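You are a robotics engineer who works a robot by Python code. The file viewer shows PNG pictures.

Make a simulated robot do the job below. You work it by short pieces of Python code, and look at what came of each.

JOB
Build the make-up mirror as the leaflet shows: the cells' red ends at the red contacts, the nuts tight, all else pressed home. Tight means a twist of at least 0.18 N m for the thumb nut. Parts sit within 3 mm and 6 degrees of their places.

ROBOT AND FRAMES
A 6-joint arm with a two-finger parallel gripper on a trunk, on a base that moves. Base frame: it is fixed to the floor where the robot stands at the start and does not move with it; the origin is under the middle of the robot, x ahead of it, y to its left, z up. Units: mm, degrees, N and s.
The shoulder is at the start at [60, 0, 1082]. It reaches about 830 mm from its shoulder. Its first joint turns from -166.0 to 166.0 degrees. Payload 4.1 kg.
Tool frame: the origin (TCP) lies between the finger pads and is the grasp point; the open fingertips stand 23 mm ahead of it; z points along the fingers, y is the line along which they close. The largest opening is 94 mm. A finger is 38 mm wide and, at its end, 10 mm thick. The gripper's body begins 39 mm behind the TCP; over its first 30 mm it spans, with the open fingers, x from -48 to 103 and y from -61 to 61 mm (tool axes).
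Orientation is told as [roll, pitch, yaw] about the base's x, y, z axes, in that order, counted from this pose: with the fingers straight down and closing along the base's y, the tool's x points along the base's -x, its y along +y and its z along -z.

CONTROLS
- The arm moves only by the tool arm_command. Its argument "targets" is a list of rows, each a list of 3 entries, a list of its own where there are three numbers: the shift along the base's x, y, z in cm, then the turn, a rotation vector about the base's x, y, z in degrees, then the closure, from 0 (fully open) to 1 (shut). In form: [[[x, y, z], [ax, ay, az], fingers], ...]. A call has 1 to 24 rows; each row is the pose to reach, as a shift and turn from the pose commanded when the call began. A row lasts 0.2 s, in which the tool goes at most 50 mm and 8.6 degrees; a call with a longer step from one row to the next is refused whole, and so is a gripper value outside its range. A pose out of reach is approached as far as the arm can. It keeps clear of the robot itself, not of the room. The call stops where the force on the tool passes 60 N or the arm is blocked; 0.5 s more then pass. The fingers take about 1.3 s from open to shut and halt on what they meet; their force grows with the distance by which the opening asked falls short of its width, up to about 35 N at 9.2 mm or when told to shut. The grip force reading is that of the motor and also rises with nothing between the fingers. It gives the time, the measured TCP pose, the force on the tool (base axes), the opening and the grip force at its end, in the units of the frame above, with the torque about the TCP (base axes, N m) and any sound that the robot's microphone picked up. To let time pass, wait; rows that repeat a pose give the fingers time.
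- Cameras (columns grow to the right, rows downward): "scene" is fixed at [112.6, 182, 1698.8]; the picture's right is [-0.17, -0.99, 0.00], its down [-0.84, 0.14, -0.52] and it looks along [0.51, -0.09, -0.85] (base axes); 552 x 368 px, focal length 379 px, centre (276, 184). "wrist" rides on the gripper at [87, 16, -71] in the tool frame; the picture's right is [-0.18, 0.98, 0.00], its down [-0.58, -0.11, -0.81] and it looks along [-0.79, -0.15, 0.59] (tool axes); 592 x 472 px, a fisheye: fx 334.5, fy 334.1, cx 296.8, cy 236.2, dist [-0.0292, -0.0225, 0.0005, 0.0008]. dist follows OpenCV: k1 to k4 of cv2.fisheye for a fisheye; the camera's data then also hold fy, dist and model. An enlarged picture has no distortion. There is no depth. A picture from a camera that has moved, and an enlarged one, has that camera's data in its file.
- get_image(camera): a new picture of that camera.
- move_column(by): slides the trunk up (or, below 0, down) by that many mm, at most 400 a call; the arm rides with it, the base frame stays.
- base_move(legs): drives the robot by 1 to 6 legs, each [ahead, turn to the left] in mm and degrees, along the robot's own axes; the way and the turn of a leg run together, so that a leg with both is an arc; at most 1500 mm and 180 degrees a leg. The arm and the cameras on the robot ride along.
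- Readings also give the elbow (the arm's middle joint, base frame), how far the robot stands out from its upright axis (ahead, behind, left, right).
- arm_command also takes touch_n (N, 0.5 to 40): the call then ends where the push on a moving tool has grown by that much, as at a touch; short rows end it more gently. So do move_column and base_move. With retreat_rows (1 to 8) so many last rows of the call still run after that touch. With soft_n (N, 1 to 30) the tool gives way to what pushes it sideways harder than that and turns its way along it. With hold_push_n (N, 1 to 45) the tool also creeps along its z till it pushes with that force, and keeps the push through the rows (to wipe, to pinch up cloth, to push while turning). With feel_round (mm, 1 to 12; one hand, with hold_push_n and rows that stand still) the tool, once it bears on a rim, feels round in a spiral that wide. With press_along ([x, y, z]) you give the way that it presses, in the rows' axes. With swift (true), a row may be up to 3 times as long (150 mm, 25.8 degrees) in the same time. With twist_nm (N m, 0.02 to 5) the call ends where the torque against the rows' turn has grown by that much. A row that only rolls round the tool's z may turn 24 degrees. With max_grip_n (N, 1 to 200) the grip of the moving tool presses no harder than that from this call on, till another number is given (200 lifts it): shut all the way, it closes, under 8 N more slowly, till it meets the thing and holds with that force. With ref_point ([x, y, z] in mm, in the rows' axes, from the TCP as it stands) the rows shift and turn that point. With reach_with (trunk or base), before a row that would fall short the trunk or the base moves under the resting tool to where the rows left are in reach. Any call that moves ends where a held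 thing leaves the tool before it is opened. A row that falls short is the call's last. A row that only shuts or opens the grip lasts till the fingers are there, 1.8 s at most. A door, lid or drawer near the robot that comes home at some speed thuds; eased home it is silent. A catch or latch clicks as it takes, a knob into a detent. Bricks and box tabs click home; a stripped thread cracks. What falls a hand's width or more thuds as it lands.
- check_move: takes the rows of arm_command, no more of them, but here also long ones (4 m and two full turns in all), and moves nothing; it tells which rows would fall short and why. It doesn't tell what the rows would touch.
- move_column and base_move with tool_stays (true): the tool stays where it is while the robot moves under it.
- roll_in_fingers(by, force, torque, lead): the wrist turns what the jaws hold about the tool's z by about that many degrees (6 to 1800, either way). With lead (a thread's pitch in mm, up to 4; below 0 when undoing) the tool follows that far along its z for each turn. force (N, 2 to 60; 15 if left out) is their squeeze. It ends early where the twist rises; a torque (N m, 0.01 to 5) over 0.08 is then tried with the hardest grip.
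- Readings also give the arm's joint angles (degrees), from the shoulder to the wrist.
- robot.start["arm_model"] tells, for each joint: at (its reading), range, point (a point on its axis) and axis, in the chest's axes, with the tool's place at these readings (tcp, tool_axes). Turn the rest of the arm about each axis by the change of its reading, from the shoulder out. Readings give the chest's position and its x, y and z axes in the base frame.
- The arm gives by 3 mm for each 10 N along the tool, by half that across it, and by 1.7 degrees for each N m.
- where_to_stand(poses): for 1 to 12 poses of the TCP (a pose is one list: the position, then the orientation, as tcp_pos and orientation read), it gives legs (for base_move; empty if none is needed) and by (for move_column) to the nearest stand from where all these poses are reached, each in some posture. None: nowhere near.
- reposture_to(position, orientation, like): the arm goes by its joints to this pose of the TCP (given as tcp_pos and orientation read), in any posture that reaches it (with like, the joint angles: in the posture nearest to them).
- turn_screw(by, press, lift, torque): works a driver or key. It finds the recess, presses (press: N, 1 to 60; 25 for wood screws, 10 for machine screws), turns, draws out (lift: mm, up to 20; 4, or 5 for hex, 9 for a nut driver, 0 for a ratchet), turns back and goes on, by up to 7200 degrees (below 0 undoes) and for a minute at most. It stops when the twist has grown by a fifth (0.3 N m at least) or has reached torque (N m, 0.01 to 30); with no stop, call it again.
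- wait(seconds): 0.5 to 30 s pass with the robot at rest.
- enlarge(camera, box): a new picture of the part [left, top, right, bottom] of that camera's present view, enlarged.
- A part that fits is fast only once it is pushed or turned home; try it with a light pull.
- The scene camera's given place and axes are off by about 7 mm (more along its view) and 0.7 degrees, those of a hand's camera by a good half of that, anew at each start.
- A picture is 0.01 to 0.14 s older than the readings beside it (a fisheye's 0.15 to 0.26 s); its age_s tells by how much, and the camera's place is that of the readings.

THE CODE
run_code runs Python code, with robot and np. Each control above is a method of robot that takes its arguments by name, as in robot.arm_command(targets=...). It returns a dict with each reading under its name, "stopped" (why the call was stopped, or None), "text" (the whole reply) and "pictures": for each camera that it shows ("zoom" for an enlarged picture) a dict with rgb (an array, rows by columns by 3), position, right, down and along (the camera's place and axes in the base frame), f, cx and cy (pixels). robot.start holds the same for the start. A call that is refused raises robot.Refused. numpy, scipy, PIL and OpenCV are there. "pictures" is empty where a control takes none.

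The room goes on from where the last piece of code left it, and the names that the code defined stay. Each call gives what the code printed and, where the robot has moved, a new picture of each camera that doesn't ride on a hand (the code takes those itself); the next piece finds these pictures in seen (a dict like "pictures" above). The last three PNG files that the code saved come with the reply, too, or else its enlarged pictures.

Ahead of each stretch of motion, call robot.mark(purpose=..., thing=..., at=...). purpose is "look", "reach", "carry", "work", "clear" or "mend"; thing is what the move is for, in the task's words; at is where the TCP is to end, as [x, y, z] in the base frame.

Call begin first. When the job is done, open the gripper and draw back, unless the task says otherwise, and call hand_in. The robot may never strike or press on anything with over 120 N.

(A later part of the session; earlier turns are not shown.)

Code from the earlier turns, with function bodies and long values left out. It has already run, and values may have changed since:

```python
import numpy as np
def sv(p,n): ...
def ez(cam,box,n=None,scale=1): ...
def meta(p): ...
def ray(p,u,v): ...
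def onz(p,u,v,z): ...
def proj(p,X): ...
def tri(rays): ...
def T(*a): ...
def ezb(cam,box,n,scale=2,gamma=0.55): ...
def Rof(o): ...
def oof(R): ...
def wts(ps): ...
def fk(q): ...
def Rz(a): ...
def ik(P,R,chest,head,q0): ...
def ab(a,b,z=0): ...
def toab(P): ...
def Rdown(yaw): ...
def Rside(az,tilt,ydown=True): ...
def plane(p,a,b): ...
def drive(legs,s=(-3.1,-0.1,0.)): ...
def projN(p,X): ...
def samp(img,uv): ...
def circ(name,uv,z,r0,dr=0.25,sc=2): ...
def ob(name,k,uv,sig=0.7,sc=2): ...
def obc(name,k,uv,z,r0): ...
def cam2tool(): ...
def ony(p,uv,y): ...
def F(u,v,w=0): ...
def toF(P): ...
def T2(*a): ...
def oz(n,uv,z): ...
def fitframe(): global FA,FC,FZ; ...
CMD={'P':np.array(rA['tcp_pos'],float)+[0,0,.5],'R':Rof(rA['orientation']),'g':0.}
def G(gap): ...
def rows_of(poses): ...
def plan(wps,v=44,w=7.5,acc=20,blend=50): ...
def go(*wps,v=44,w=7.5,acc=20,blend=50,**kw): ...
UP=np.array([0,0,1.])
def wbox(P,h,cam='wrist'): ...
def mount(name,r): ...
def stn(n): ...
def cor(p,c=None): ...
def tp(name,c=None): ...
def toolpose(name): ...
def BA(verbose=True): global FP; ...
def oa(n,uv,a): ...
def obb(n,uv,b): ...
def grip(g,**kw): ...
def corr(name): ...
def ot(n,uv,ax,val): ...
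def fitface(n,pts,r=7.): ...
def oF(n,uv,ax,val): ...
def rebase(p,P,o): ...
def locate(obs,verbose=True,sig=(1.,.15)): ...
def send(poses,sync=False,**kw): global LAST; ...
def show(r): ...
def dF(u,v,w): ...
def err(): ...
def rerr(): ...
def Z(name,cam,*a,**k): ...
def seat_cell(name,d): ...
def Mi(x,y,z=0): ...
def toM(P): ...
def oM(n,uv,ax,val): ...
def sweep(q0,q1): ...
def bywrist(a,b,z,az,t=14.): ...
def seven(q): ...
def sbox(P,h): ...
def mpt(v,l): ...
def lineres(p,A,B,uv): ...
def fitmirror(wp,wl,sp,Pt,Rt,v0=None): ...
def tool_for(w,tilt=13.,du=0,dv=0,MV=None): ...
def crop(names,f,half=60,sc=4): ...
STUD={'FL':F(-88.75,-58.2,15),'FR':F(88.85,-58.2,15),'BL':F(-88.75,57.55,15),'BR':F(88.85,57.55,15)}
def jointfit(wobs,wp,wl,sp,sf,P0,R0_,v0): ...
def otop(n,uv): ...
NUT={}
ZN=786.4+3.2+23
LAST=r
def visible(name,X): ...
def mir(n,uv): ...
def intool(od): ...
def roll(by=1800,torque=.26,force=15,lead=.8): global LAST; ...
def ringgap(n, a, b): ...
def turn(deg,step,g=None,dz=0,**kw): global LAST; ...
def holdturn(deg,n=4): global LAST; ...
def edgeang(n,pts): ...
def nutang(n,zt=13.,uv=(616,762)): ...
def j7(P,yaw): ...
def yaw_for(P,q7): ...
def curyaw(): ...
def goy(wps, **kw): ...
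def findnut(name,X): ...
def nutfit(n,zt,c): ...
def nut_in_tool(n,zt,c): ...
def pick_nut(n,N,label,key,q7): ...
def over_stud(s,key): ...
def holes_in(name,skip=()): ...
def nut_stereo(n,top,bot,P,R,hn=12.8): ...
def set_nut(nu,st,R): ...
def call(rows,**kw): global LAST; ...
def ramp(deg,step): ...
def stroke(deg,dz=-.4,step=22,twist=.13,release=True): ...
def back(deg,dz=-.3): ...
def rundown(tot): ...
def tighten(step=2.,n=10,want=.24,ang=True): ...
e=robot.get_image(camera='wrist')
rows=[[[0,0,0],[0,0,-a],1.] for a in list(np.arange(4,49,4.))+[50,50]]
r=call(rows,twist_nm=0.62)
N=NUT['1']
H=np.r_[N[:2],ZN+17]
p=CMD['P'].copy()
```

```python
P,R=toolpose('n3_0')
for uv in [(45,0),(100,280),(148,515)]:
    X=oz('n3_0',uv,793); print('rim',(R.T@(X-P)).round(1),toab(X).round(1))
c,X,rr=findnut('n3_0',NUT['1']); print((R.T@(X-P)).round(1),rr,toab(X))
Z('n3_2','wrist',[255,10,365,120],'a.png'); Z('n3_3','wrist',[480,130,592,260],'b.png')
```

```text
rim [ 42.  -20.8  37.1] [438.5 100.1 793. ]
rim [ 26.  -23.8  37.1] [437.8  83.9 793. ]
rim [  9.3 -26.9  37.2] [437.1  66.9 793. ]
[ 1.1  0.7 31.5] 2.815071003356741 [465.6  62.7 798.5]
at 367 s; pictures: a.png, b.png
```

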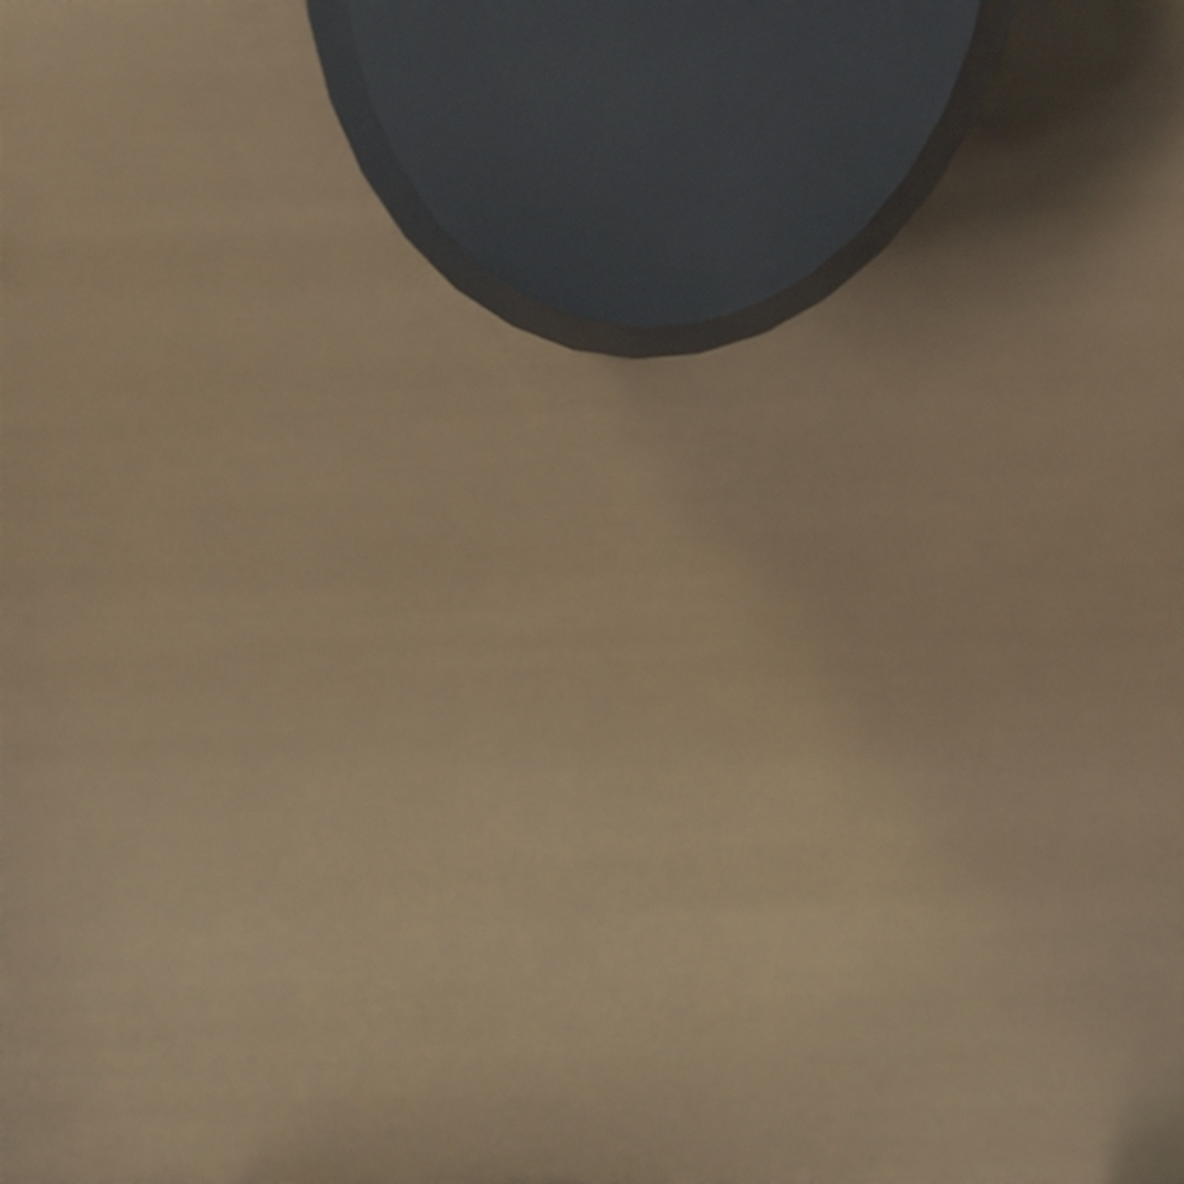

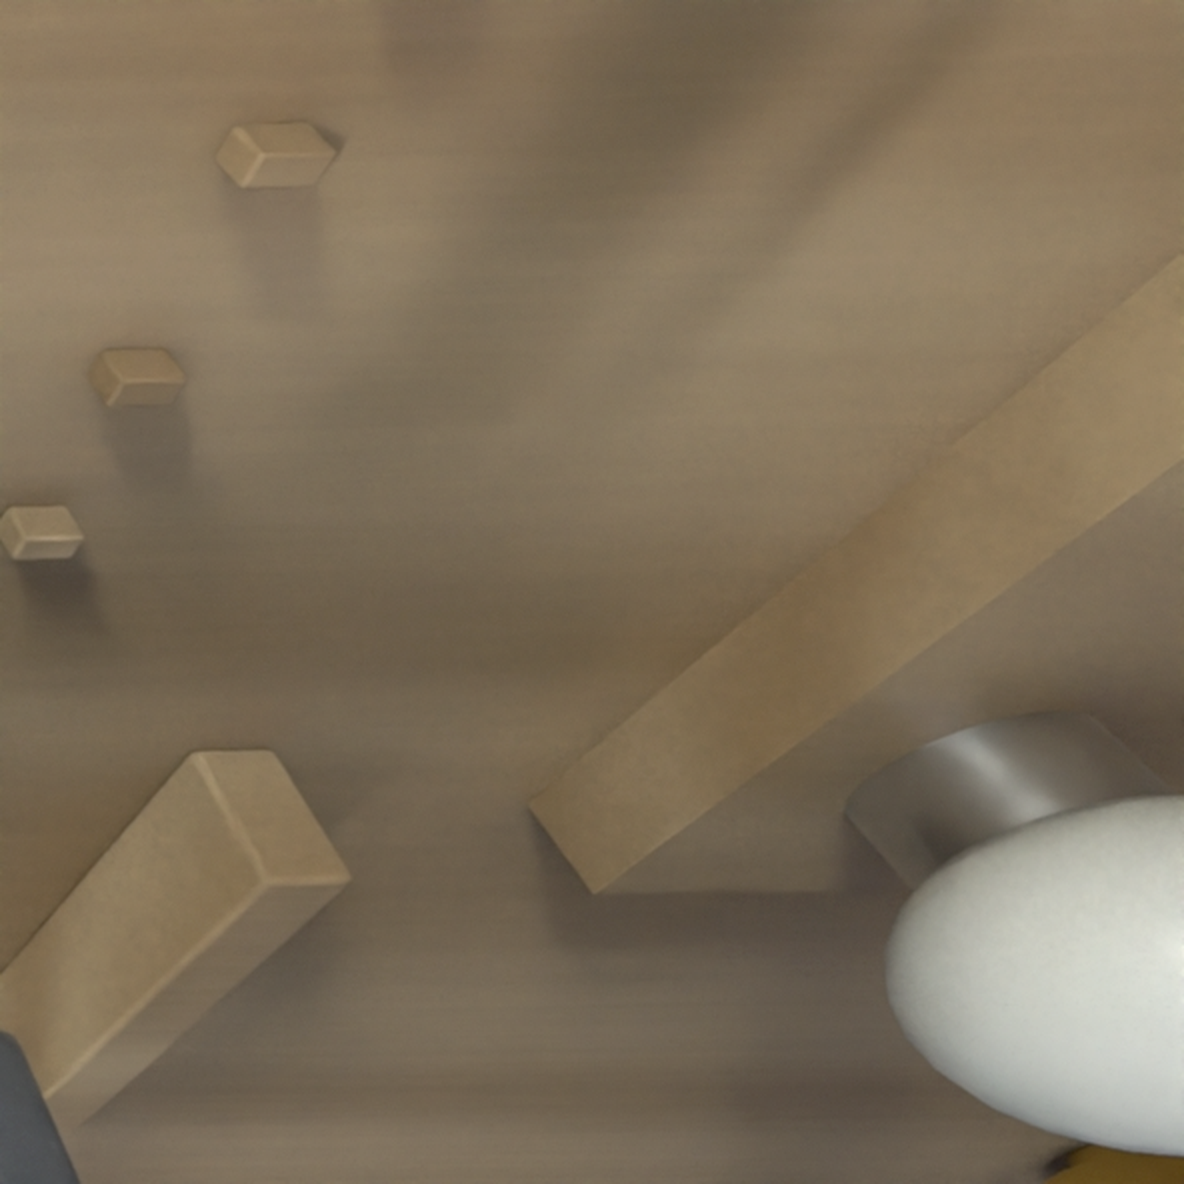

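```python
Z('n3_4','wrist',[250,0,370,60],'c.png')
def pick_nut2(n,N,label,key,q7,yaw,gap=31):
    P,R=toolpose(n); c,X,rr=findnut(n,N); x=R.T@(X-P); a,b=nut_in_tool(n,x[2],x); print('by height',x,'by size',a)
    x=(x+a)/2
    p0=CMD['P']+R@(x-[0,0,13.85])
    r=go((p0+10*UP,Rdown(yaw),G(gap)),(p0,None),v=6,w=3,acc=6,blend=4,touch_n=6)
    if r['stopped']: return False
    r=grip(1.0)
    if not 22<r['finger_gap']<26: return False
    S=STUD[key]; robot.mark(purpose="carry",thing=label,at=(S+20*UP).tolist())
    goy([(p0+75*UP,None,None),(S+80*UP,yaw_for(S,q7),None),(S+46*UP,None,None)],w=8.2,blend=45); return True
ok=pick_nut2('n3_0',NUT['1'],'thumb nut 3','FR',-70,-73.1)
if ok: P,R,st,nu=over_stud('s3','FR')
```

```text
by height [ 1.1  0.7 31.5] by size [ 1.1  0.7 31.5]
t=368.2 P=[426.5 199.3 810.9] o=[ -0.4  -0.2 -72.7] F=[ 0.2 -0.4  1.2] T=[0.0, -0.01, -0.02] gap=31.0 gf=0.1 q=[-28, 22, 0, 145, 0, 13, 118] 
t=369.0 P=[426.4 199.3 810.9] o=[ -0.4  -0.2 -72.7] F=[0.4 0.8 1.4] T=[0.01, 0.0, 0.01] gap=24.6 gf=35.2 q=[-28, 22, 0, 145, 0, 13, 118] ['mean force: [-0.12, -0.03, -0.12]']
t=370.3 P=[439.9 173.2 885.4] o=[ -0.3  -0.1 -66.8] F=[ 0.   0.5 -1. ] T=[0.03, -0.01, 0.01] gap=24.6 gf=35.4 q=[-22, 5, 0, 147, 0, 28, 106] ['out of reach, approached as far as the arm can: row 4 (row 4: joint 3 at its end (1 is at the shoulder); short by 29.0 mm and 6.0 degrees)']
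hL3 5.94 [-0.5  2.4] | hBL 5.51 [ 2.3 -0.7] | 
st [0.1, -0.53, -0.07, 0.06, 0.01, -0.03] res [0.3, -1.6]
stud in tool [-329.34, 1.75, 54.32] px [ 873.3 1913.8] nut by size [0.29, -0.08, 12.91] by height [-0.69, -0.25, 13.85]
at 370 s; pictures: scene, c.png, a.png, b.png
```

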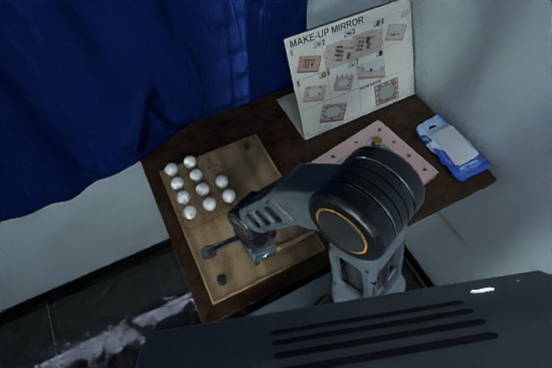

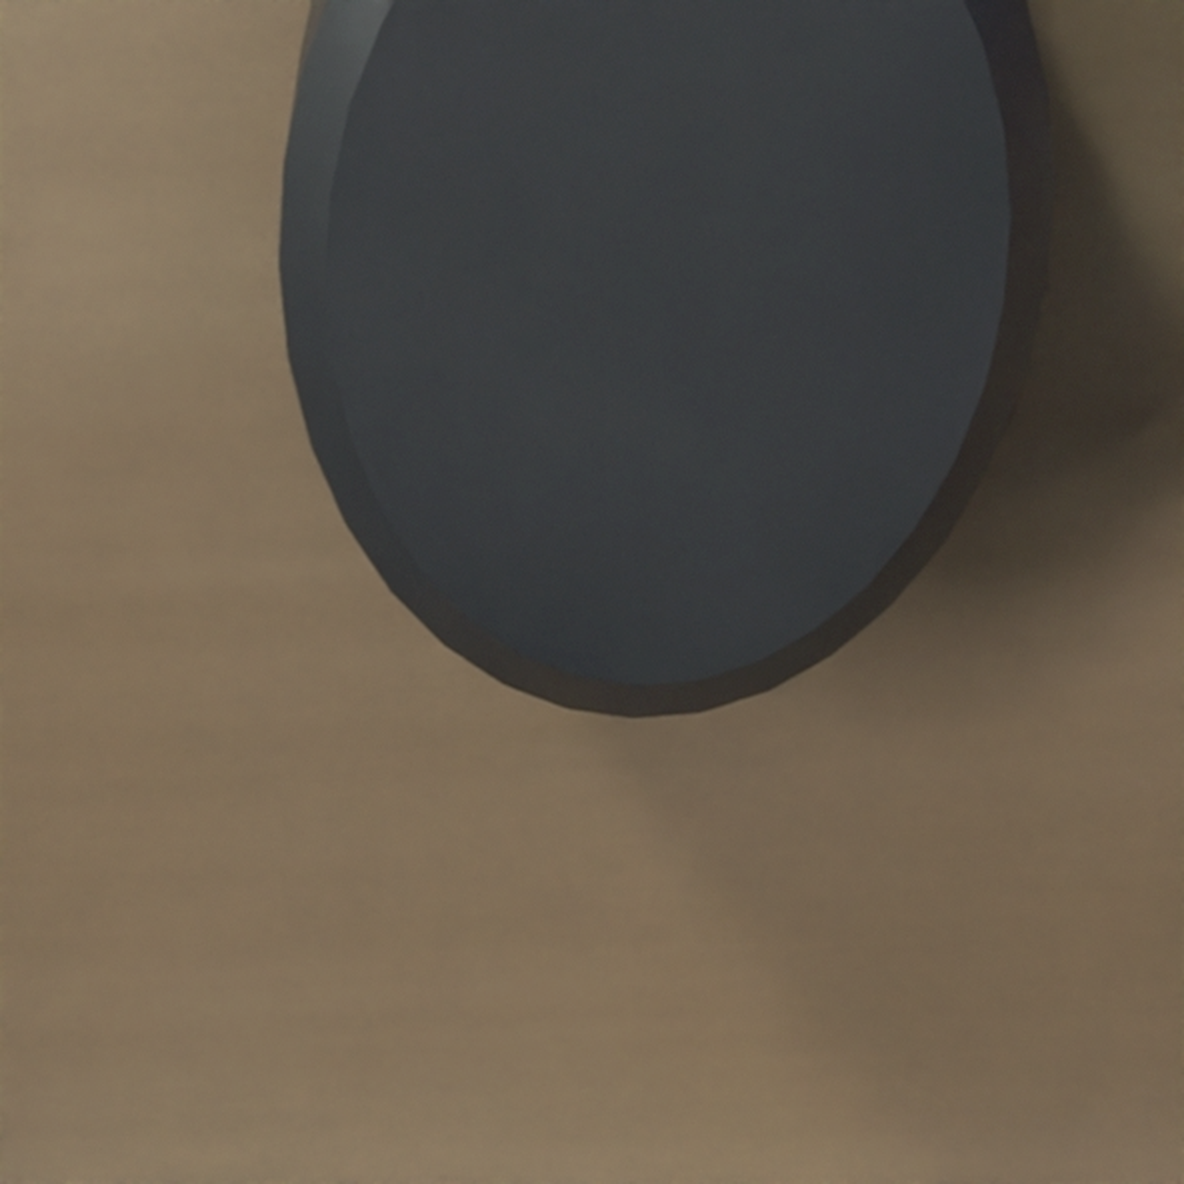

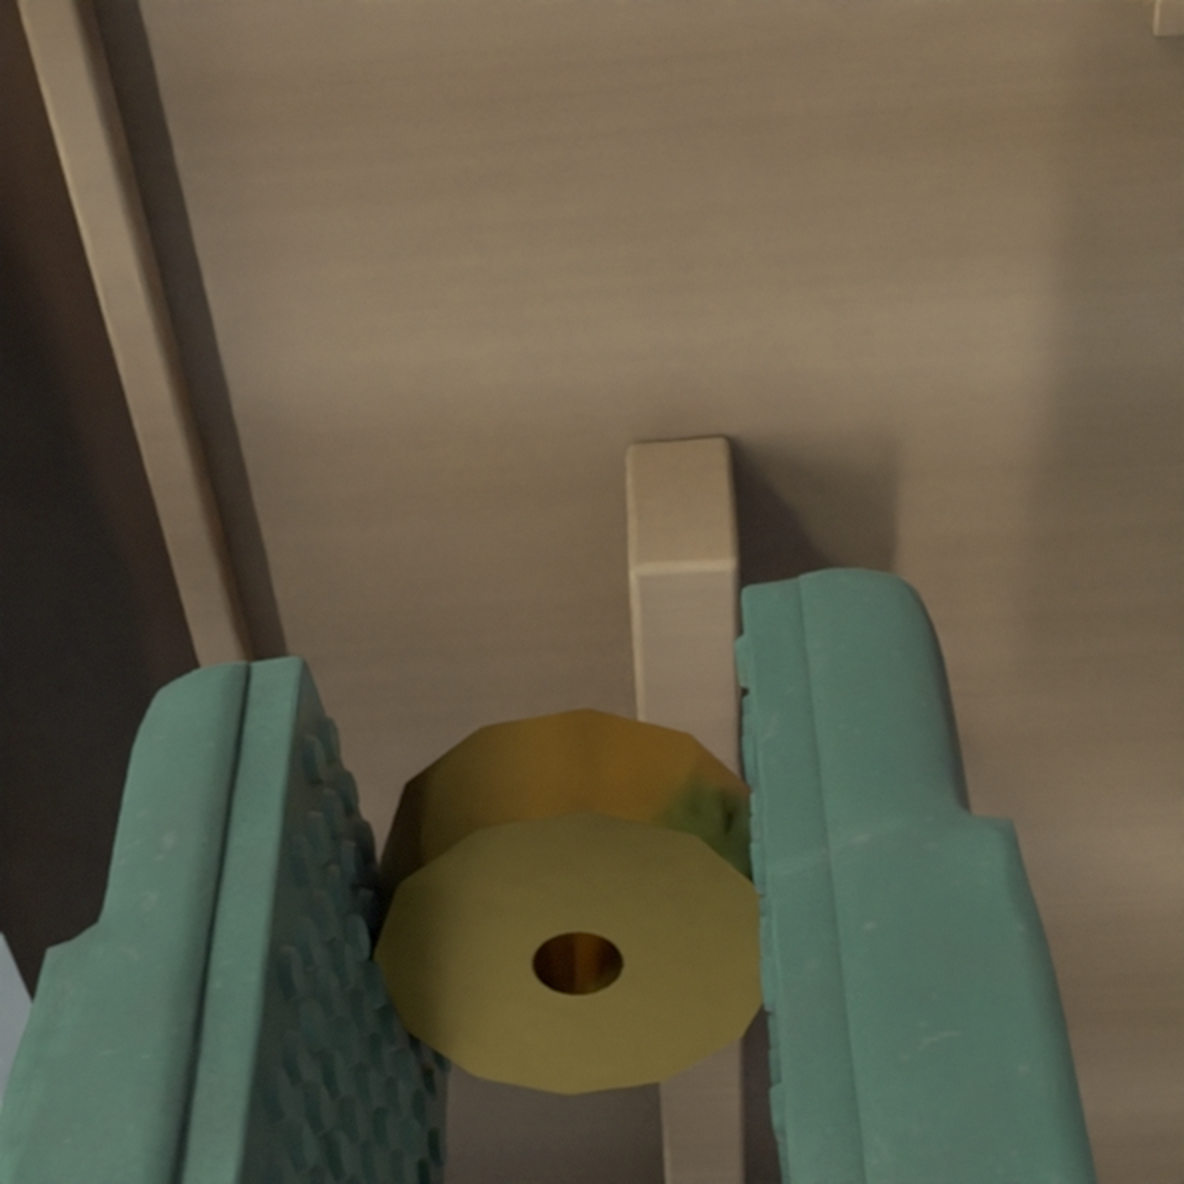

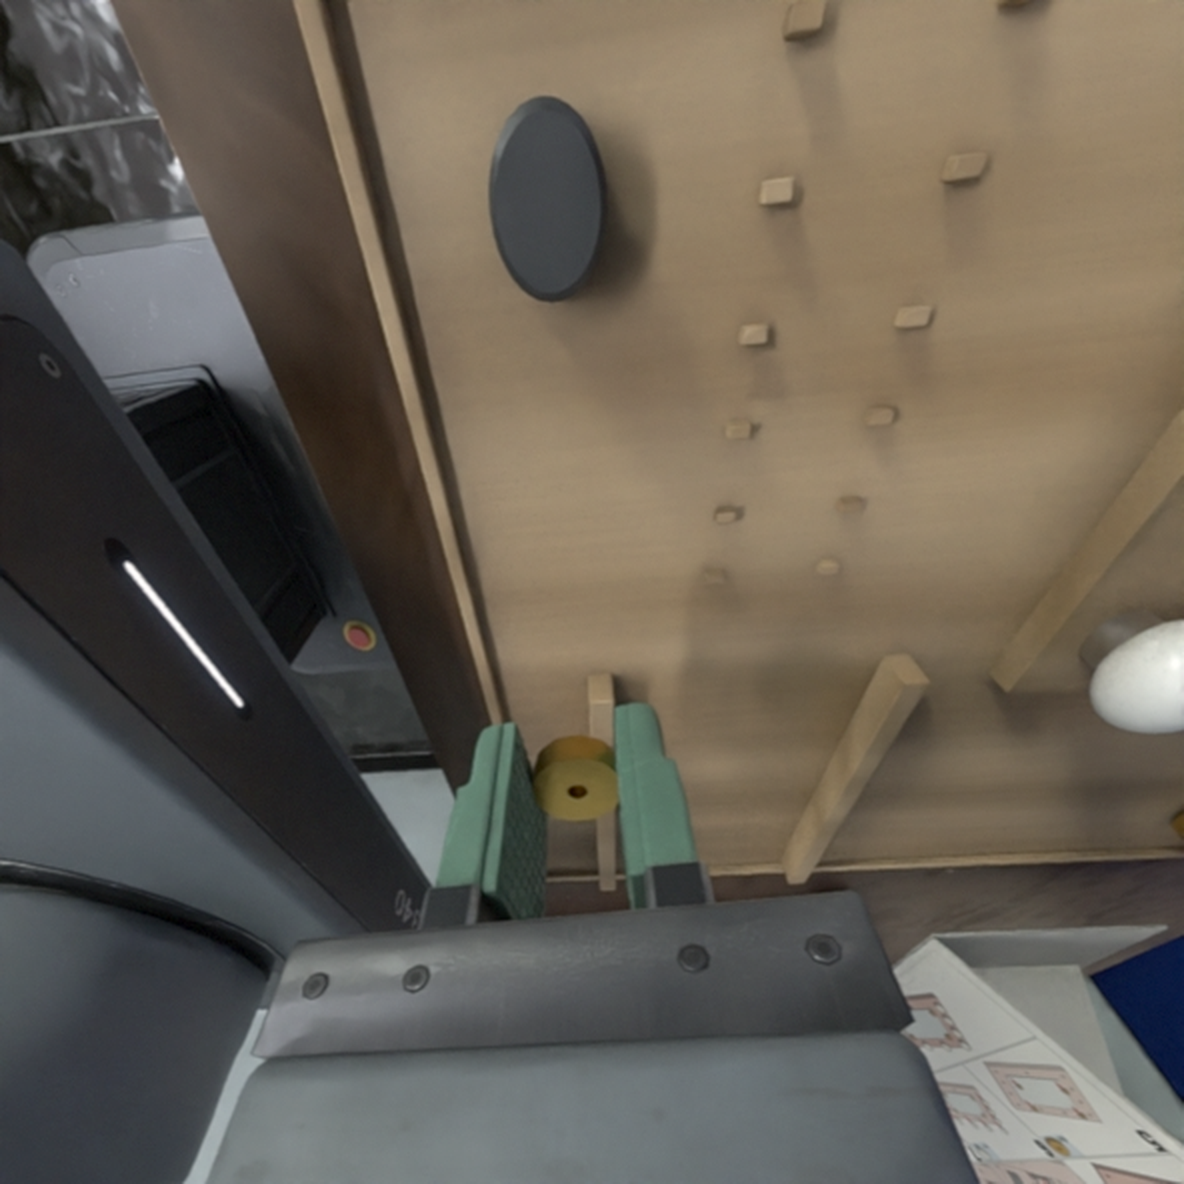

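```python
print(LAST['text'])
print(robot.check_move(targets=[[[0,0,0],[0,0,0],1.]])['text'])
CMD.update(P=np.array(LAST['tcp_pos'],float),R=Rof(LAST['orientation']),g=1.)
Z('k1_0','wrist',[240,0,360,60],'a.png'); Z('k1_1','wrist',[60,0,540,280])
def ywps(wps):
    out=[]; P0=CMD['P'].copy(); y0=curyaw()
    for P,y,g in wps:
        P=np.array(P,float)
        if y is None: out.append((P,None,g))
        else:
            n=max(1,int(np.ceil(abs(y-y0)/120)))
            for i in range(1,n+1): out.append((P0+(P-P0)*i/n,Rdown(y0+(y-y0)*i/n),g))
            y0=y
        P0=P
    return out
def chk(wps,v=44,w=8.2,acc=20,blend=45):
    ps=plan(ywps(wps),v,w,acc,blend); t=robot.check_move(targets=rows_of(ps[:24]))['text']; print(len(ps),t); return t
S=STUD['FR']; y1=yaw_for(S,-70); print(y1,curyaw())
W=[(ab(540,-40,895),-35,None),(S+80*UP,y1,None),(S+46*UP,None,None)]
chk(W)
```

```text
time_s: 370.3
tcp_pos: [439.9, 173.2, 885.4]
orientation: [-0.3, -0.1, -66.8]
ft_force: [0.0, 0.5, -1.0]
ft_torque: [0.03, -0.01, 0.01]
finger_gap: 24.6
grip_force: 35.4
joint angles: [-21.5, 5.2, 0.0, 146.7, 0.0, 28.4, 105.9]
elbow: [292.2, 51.7, 1343.5]
out of reach, approached as far as the arm can: row 4 (row 4: joint 3 at its end (1 is at the shoulder); short by 29.0 mm and 6.0 degrees)
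joints allow a turn about the tool's z of: [60.0, -280.0]
trunk travel left (down, up): [-464.0, 126.0]
robot x, y, heading: [186.1, -8.6, 18.0]
stands out: [352.0, 258.0, 273.0, 268.0]
chest position: [184.3, -6.0, 1033.5]
chest axes: [[0.9527, 0.3038, 0.0002], [-0.3038, 0.9527, 0.0001], [-0.0001, -0.0001, 1.0]]
every row is in reach
33.840984456517965 -66.8
17 every row is in reach
at 370 s; pictures: scene, a.png
```

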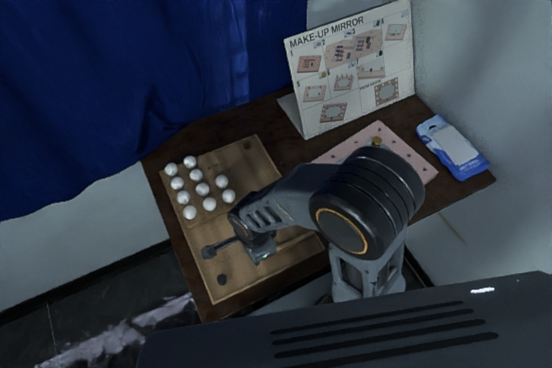

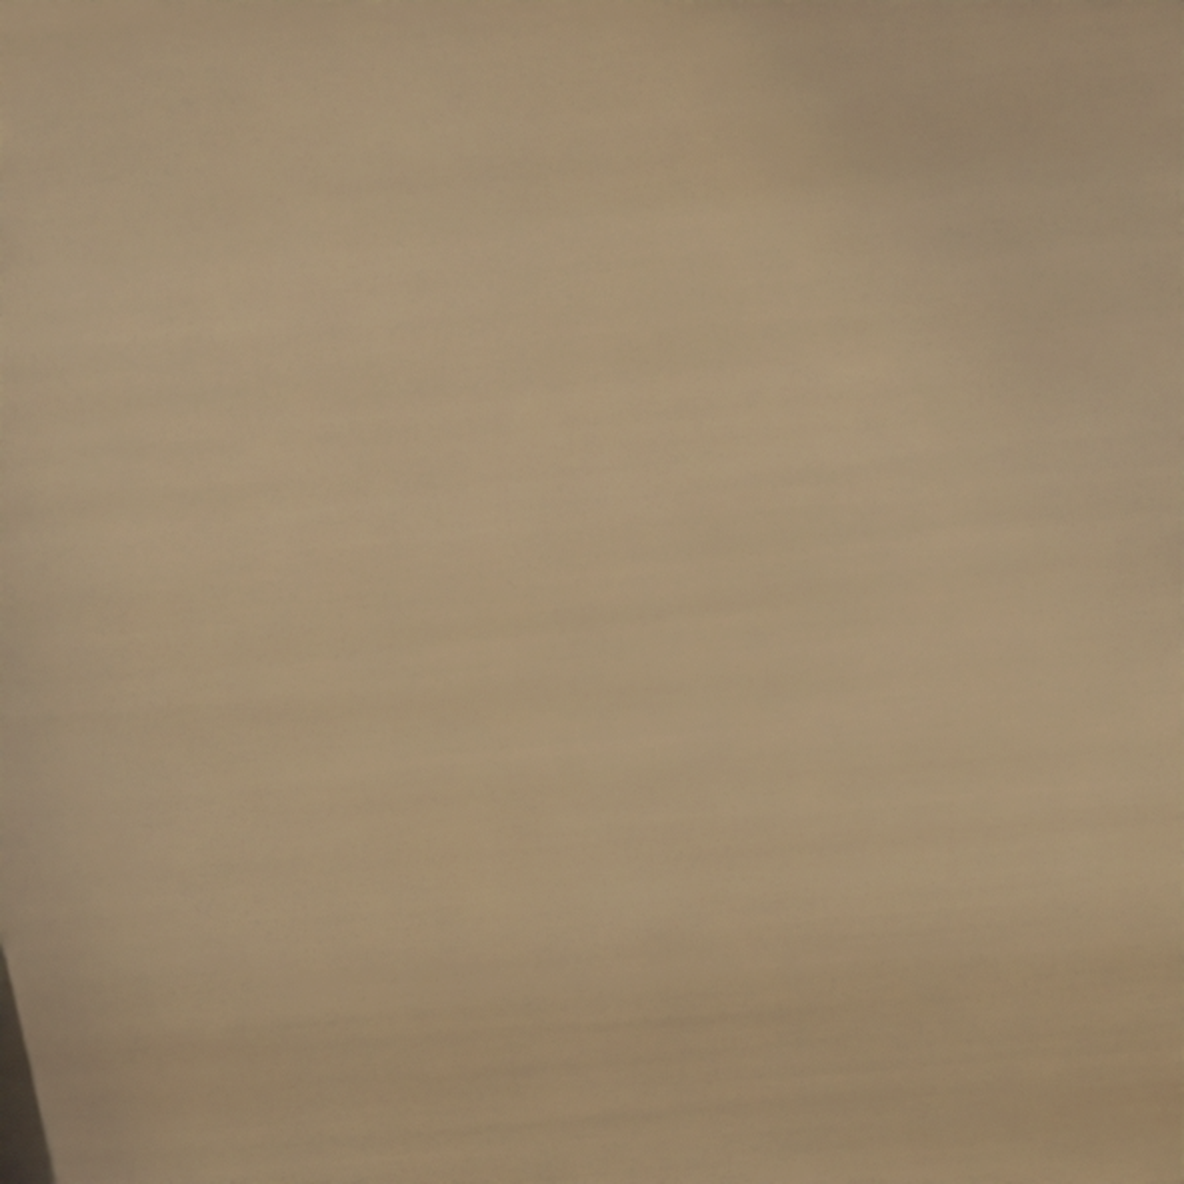

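```python
robot.mark(purpose="carry",thing="thumb nut 3",at=(S+20*UP).tolist())
goy(W,w=8.2,blend=45)
P,R,st,nu=over_stud('s3b','FR')
```

```text
t=374.1 P=[ 639.  -280.3  871.4] o=[-0.1  0.3 33.5] F=[0.7 0.5 0.1] T=[-0.05, 0.01, -0.01] gap=24.6 gf=34.8 q=[54, 39, 0, 95, 0, 46, -70] 
hL3 5.97 [-1.3  0.1] | hBL 5.78 [-0.5 -0.3] | hFR 6.13 [1.2 1.4] | 
st [-0.16, -0.17, -0.57, 0.01, 0.02, 0.01] res [0.6, 0.1, 0.1, 0.4, -0.7, -0.5]
stud in tool [-0.78, 0.91, 46.0] px [591.1 638. ] nut by size [-0.07, -0.08, 13.15] by height [-0.8, -0.21, 13.85]
at 374 s; pictures: scene, a.png, b.png
```

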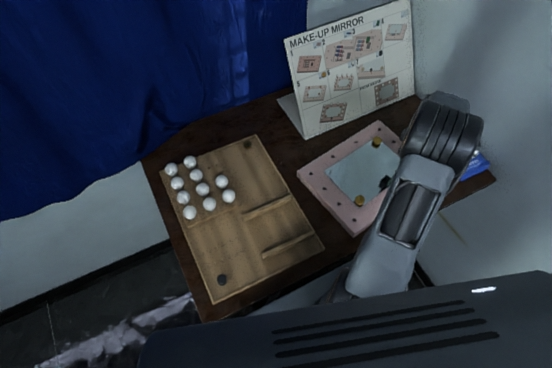

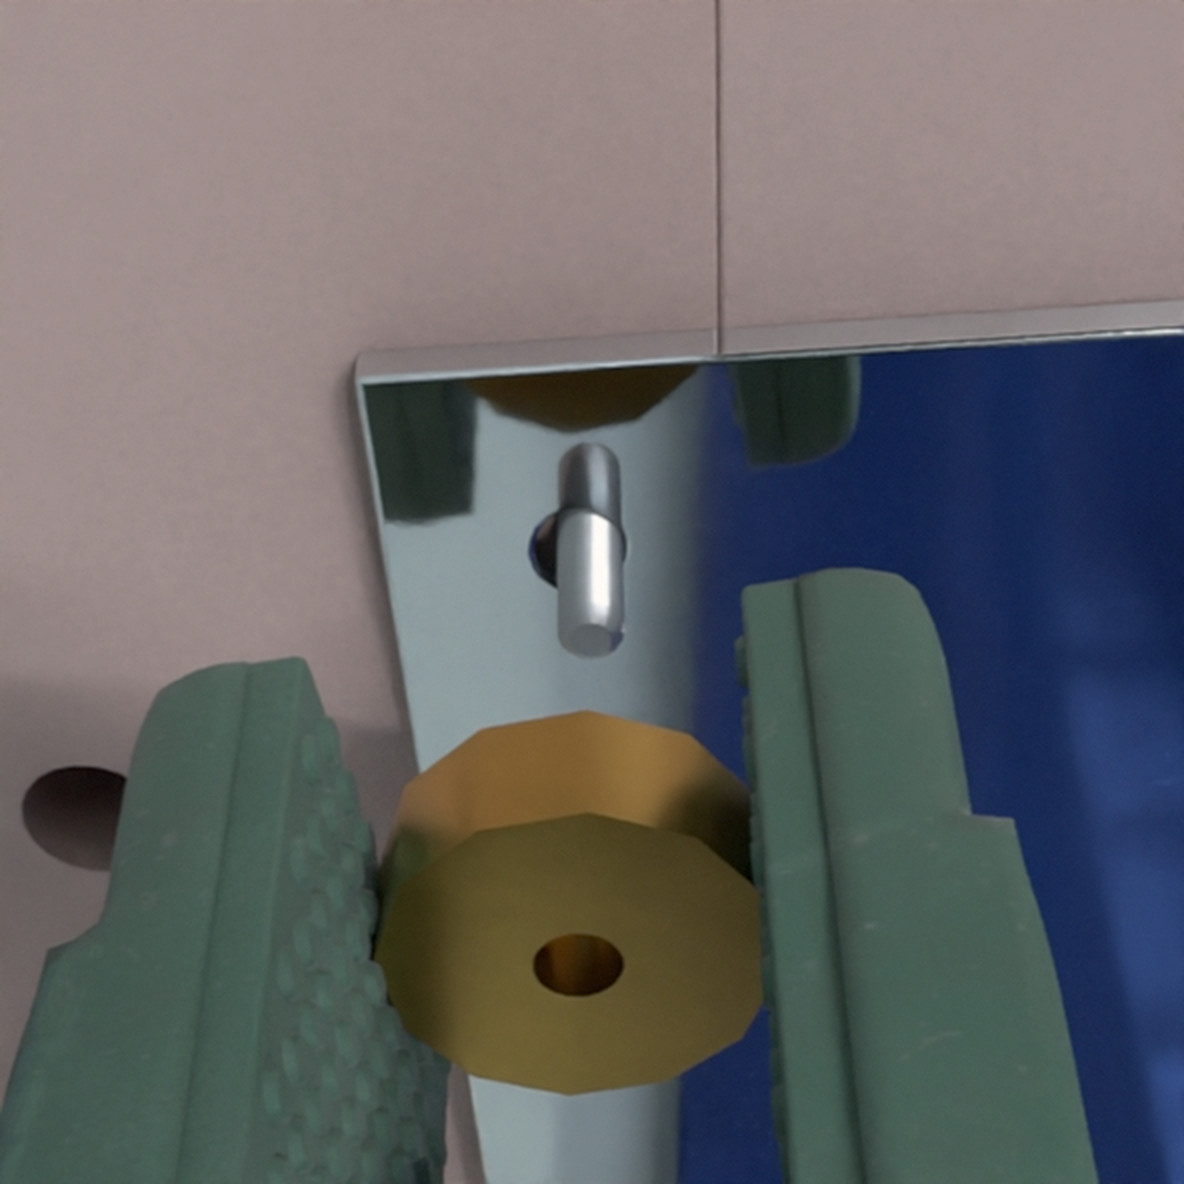

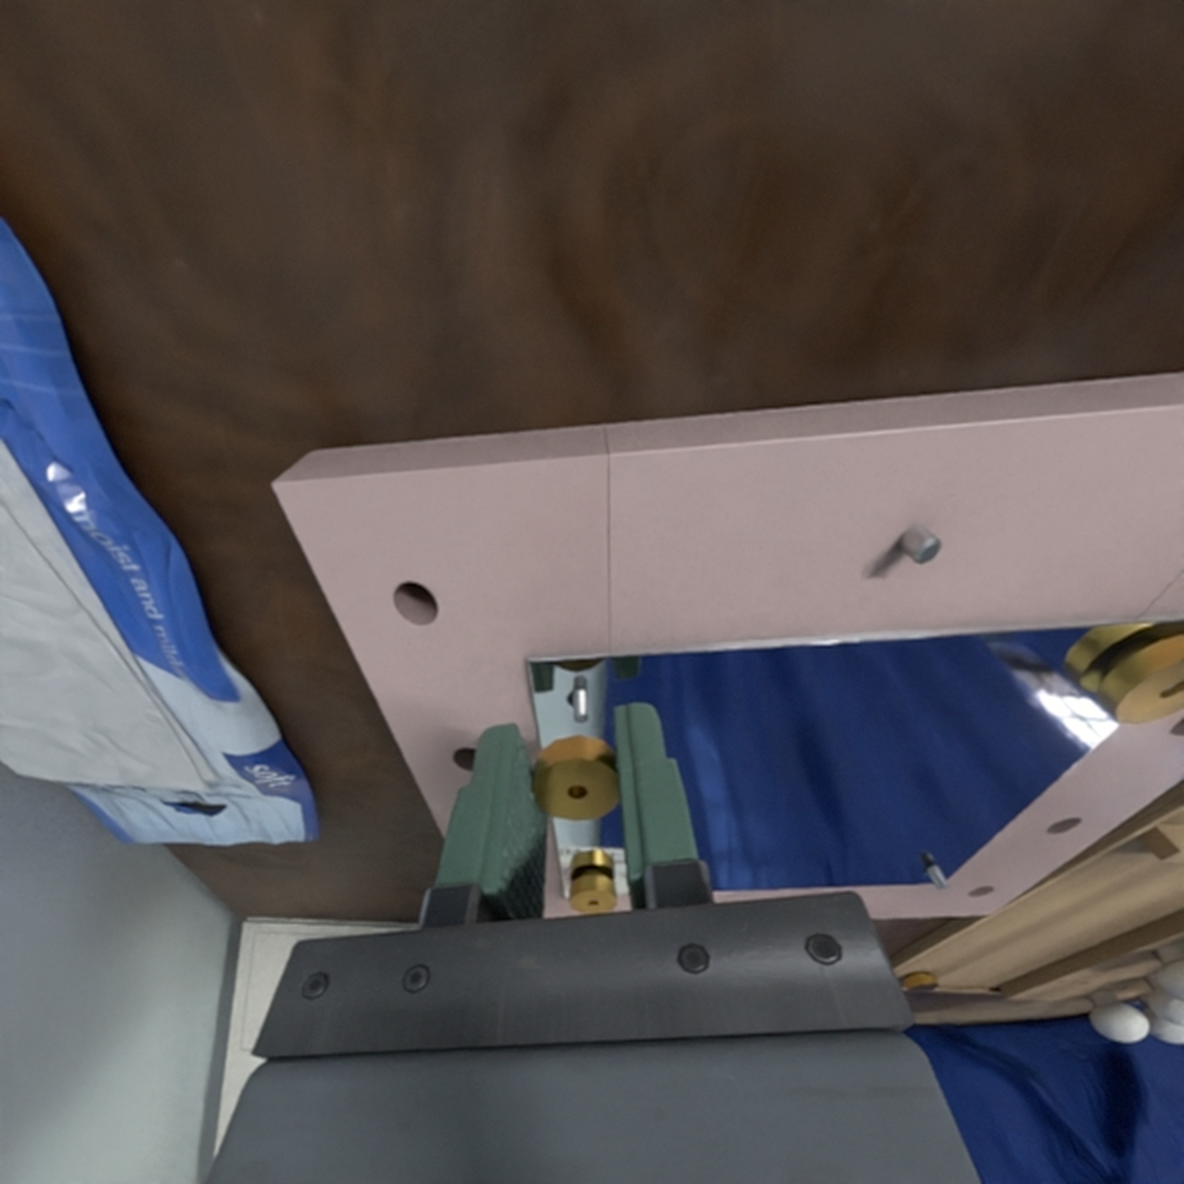

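```python
nu=np.array([-0.15,-0.1,13.2])
d=st-nu; p0=CMD['P']+R@np.array([d[0],d[1],0]); gap=st[2]-nu[2]-12.8
go((p0-(gap-3)*UP,None),v=10,acc=9)
Z('s3c_0','wrist',[215,60,385,230],'a.png'); Z('s3c_1','wrist',[60,0,540,280])
obs=holes_in('s3c_1'); P2,R2=locate(obs,sig=(.7,.12)); st2=R2.T@(STUD['FR']-P2); print(st2.round(2).tolist(), nut_in_tool('s3c_0',13.2,(0,0)))
d=st2-nu
if np.hypot(d[0],d[1])<.55:
    p1=CMD['P'].copy(); g2=st2[2]-nu[2]-12.8
    r=go((p1-(g2+13)*UP,None),v=2.5,acc=3,touch_n=4); print('slid',p1[2]-CMD['P'][2]-g2)
    Z('s3d_0','wrist',[215,95,375,255],'a.png')
```

```text
t=375.2 P=[ 638.3 -278.8  853.1] o=[ 0.   0.3 33.4] F=[-0.2 -0.1  0.5] T=[-0.01, -0.02, -0.01] gap=24.6 gf=35.3 q=[54, 41, 0, 95, 0, 44, -69] 
hL3 5.85 [-1.   0.3] | hBL 5.64 [-0.3 -0.1] | hFR 6.13 [1.  0.9] | 
st [-0.13, -0.16, -0.39, 0.02, 0.02, -0.01] res [0.5, -0.0, -0.5, -0.2]
[0.44, -0.2, 28.3] (array([-0.2, -0. , 13.2]), array([-0.1, -0. , 13.2]))
at 375 s; pictures: scene, a.png
```

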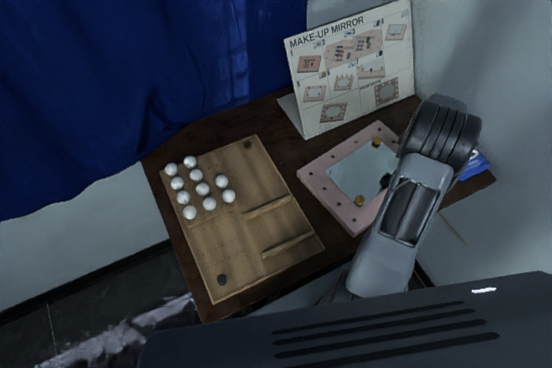

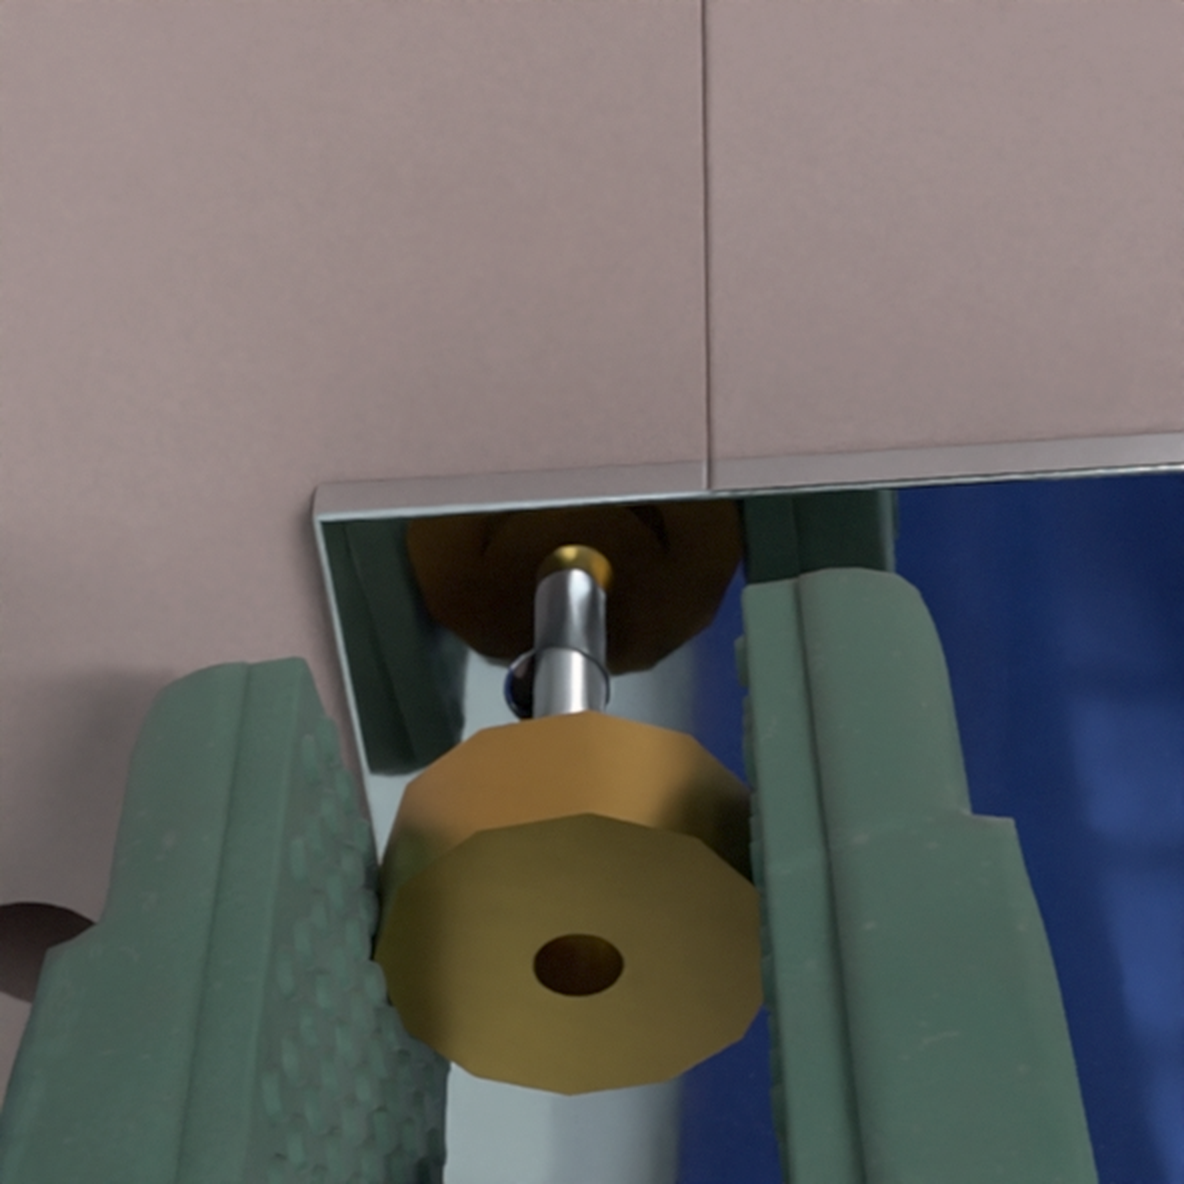

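```python
ns=nut_stereo('s3c_0',(578,964),(576,574),P2,R2); print('stereo nut',ns.round(2).tolist())
d=st2-(nu+ns)/2; print(d)
p1=CMD['P']+R2@np.array([.65*d[0],.65*d[1],0]); g2=st2[2]-nu[2]-12.8
r=go((p1-1.2*UP,None),(p1-(g2+13)*UP,None),v=2.0,acc=3,blend=.5,touch_n=4); print('slid',p1[2]-CMD['P'][2]-g2)
Z('s3d_0','wrist',[215,95,375,255],'a.png')
```

```text
stereo nut [0.14, -0.04, 13.08]
[ 0.4 -0.1 15.2]
t=377.1 P=[ 637.9 -280.3  843.9] o=[ 0.   0.3 33.4] F=[-0.3 -0.1  1.3] T=[-0.06, -0.01, -0.05] gap=24.6 gf=34.9 q=[54, 42, 0, 95, 0, 43, -70] ["stopped in row 7: the force on the tool changed by as much as was asked; the commanded pose now lies on the row's line, as far along as the tool got"]
slid 8.187881295045386
at 377 s; pictures: scene, a.png
```

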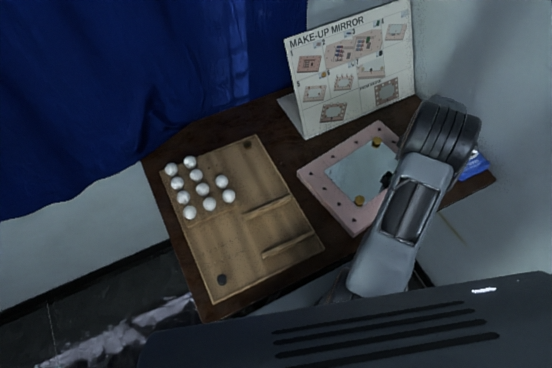

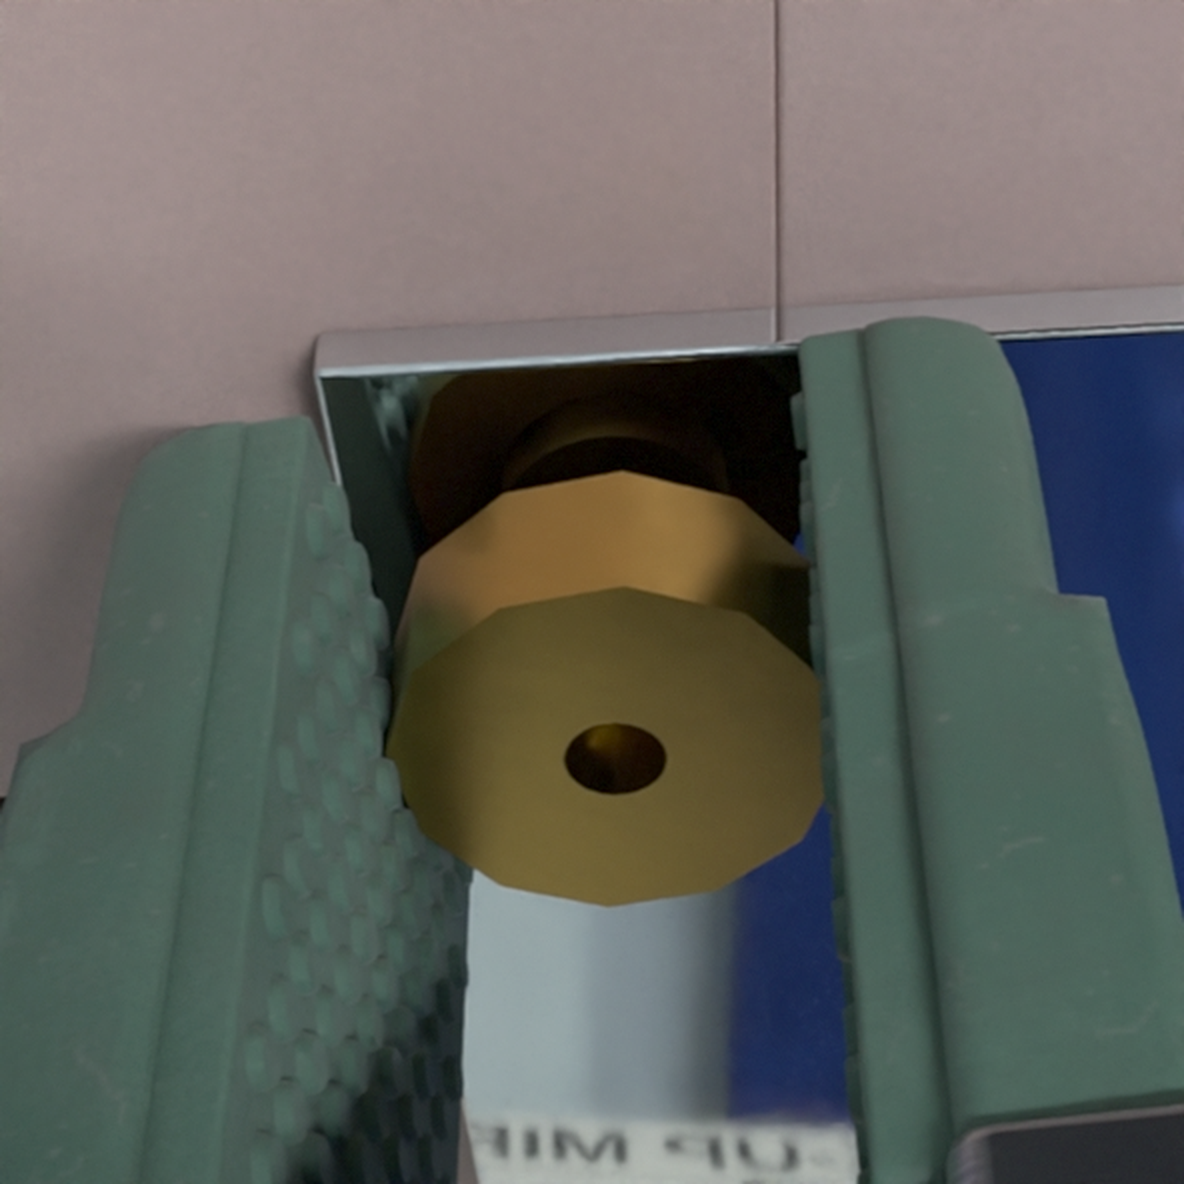

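```python
robot.mark(purpose="work",thing="thumb nut 3",at=(CMD['P']-3.5*UP).tolist())
print(CMD['P'])
r,tot=stroke(160-LAST['joint angles'][6],dz=-.6); print(tot)
if not r['stopped']: tot=rundown(tot)
Z('s3e_0','wrist',[215,95,375,255],'a.png'); print(nutang('s3e_0'))
```

```text
[ 637.8 -278.7  843.9]
t=380.1 P=[ 638.1 -280.3  843.4] o=[  0.2   0.  163.8] F=[ 1.7 -3.4 -0.3] T=[-0.04, 0.0, 0.06] gap=24.6 gf=34.8 q=[54, 42, 0, 95, 0, 43, 160] 
229.3
t=385.2 P=[ 638.2 -278.7  843.6] o=[  0.1  -0.1 123.8] F=[ 0.8 -0.4 -0.7] T=[0.01, 0.03, -0.03] gap=24.6 gf=34.6 q=[54, 42, 0, 95, 0, 43, -160] ['mean force: [0.1, -0.1, 0.16]']
t=389.0 P=[ 637.6 -279.1  842. ] o=[  0.1  -0.1 163.9] F=[-0.3 -2.6 -0.3] T=[-0.03, -0.04, 0.05] gap=24.6 gf=34.2 q=[54, 42, 0, 96, 0, 43, 160] 
   total 549
t=394.0 P=[ 637.7 -278.6  842.2] o=[ -0.1   0.1 123.9] F=[-0.8  0.  -0.4] T=[0.0, 0.03, 0.02] gap=24.0 gf=35.0 q=[54, 42, 0, 96, 0, 42, -160] ['mean force: [-0.02, 0.09, 0.14]']
t=397.8 P=[ 637.5 -279.1  841.5] o=[  0.3  -0.2 163.7] F=[-2.6 -2.4  0.6] T=[-0.03, -0.02, 0.02] gap=24.0 gf=34.7 q=[54, 42, 0, 95, 0, 43, 160] 
   total 870
t=402.7 P=[ 635.2 -278.5  843. ] o=[  0.3   0.1 124.1] F=[-0.3 -1.   0.8] T=[0.01, 0.02, 0.03] gap=23.6 gf=34.1 q=[54, 42, 0, 96, 0, 43, -160] ['mean force: [0.39, 0.23, -0.16]']
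t=406.5 P=[ 636.9 -279.5  840.8] o=[  0.   -0.1 163.7] F=[-0.7 -2.7  0.1] T=[0.01, 0.06, 0.03] gap=22.5 gf=35.1 q=[54, 42, 0, 95, 0, 43, 160] 
   total 1190
t=411.4 P=[ 637.1 -279.1  841.1] o=[  0.1   0.  123.9] F=[-1.  -1.4 -0.5] T=[0.01, -0.01, 0.01] gap=22.5 gf=34.9 q=[54, 42, 0, 95, 0, 43, -160] ['mean force: [-0.61, -0.1, 0.06]']
t=416.8 P=[ 636.7 -279.7  840.5] o=[   0.2    0.1 -170.6] F=[ 0.2  0.2 -0.2] T=[-0.04, 0.02, -0.07] gap=22.5 gf=34.6 q=[54, 42, 0, 96, 0, 42, 134] ['stopped in row 23: the torque grew by the amount asked; the commanded pose is now the measured one']
   total 1484
[ 1.3  0.  22.  12.3]
at 417 s; pictures: scene, a.png
```

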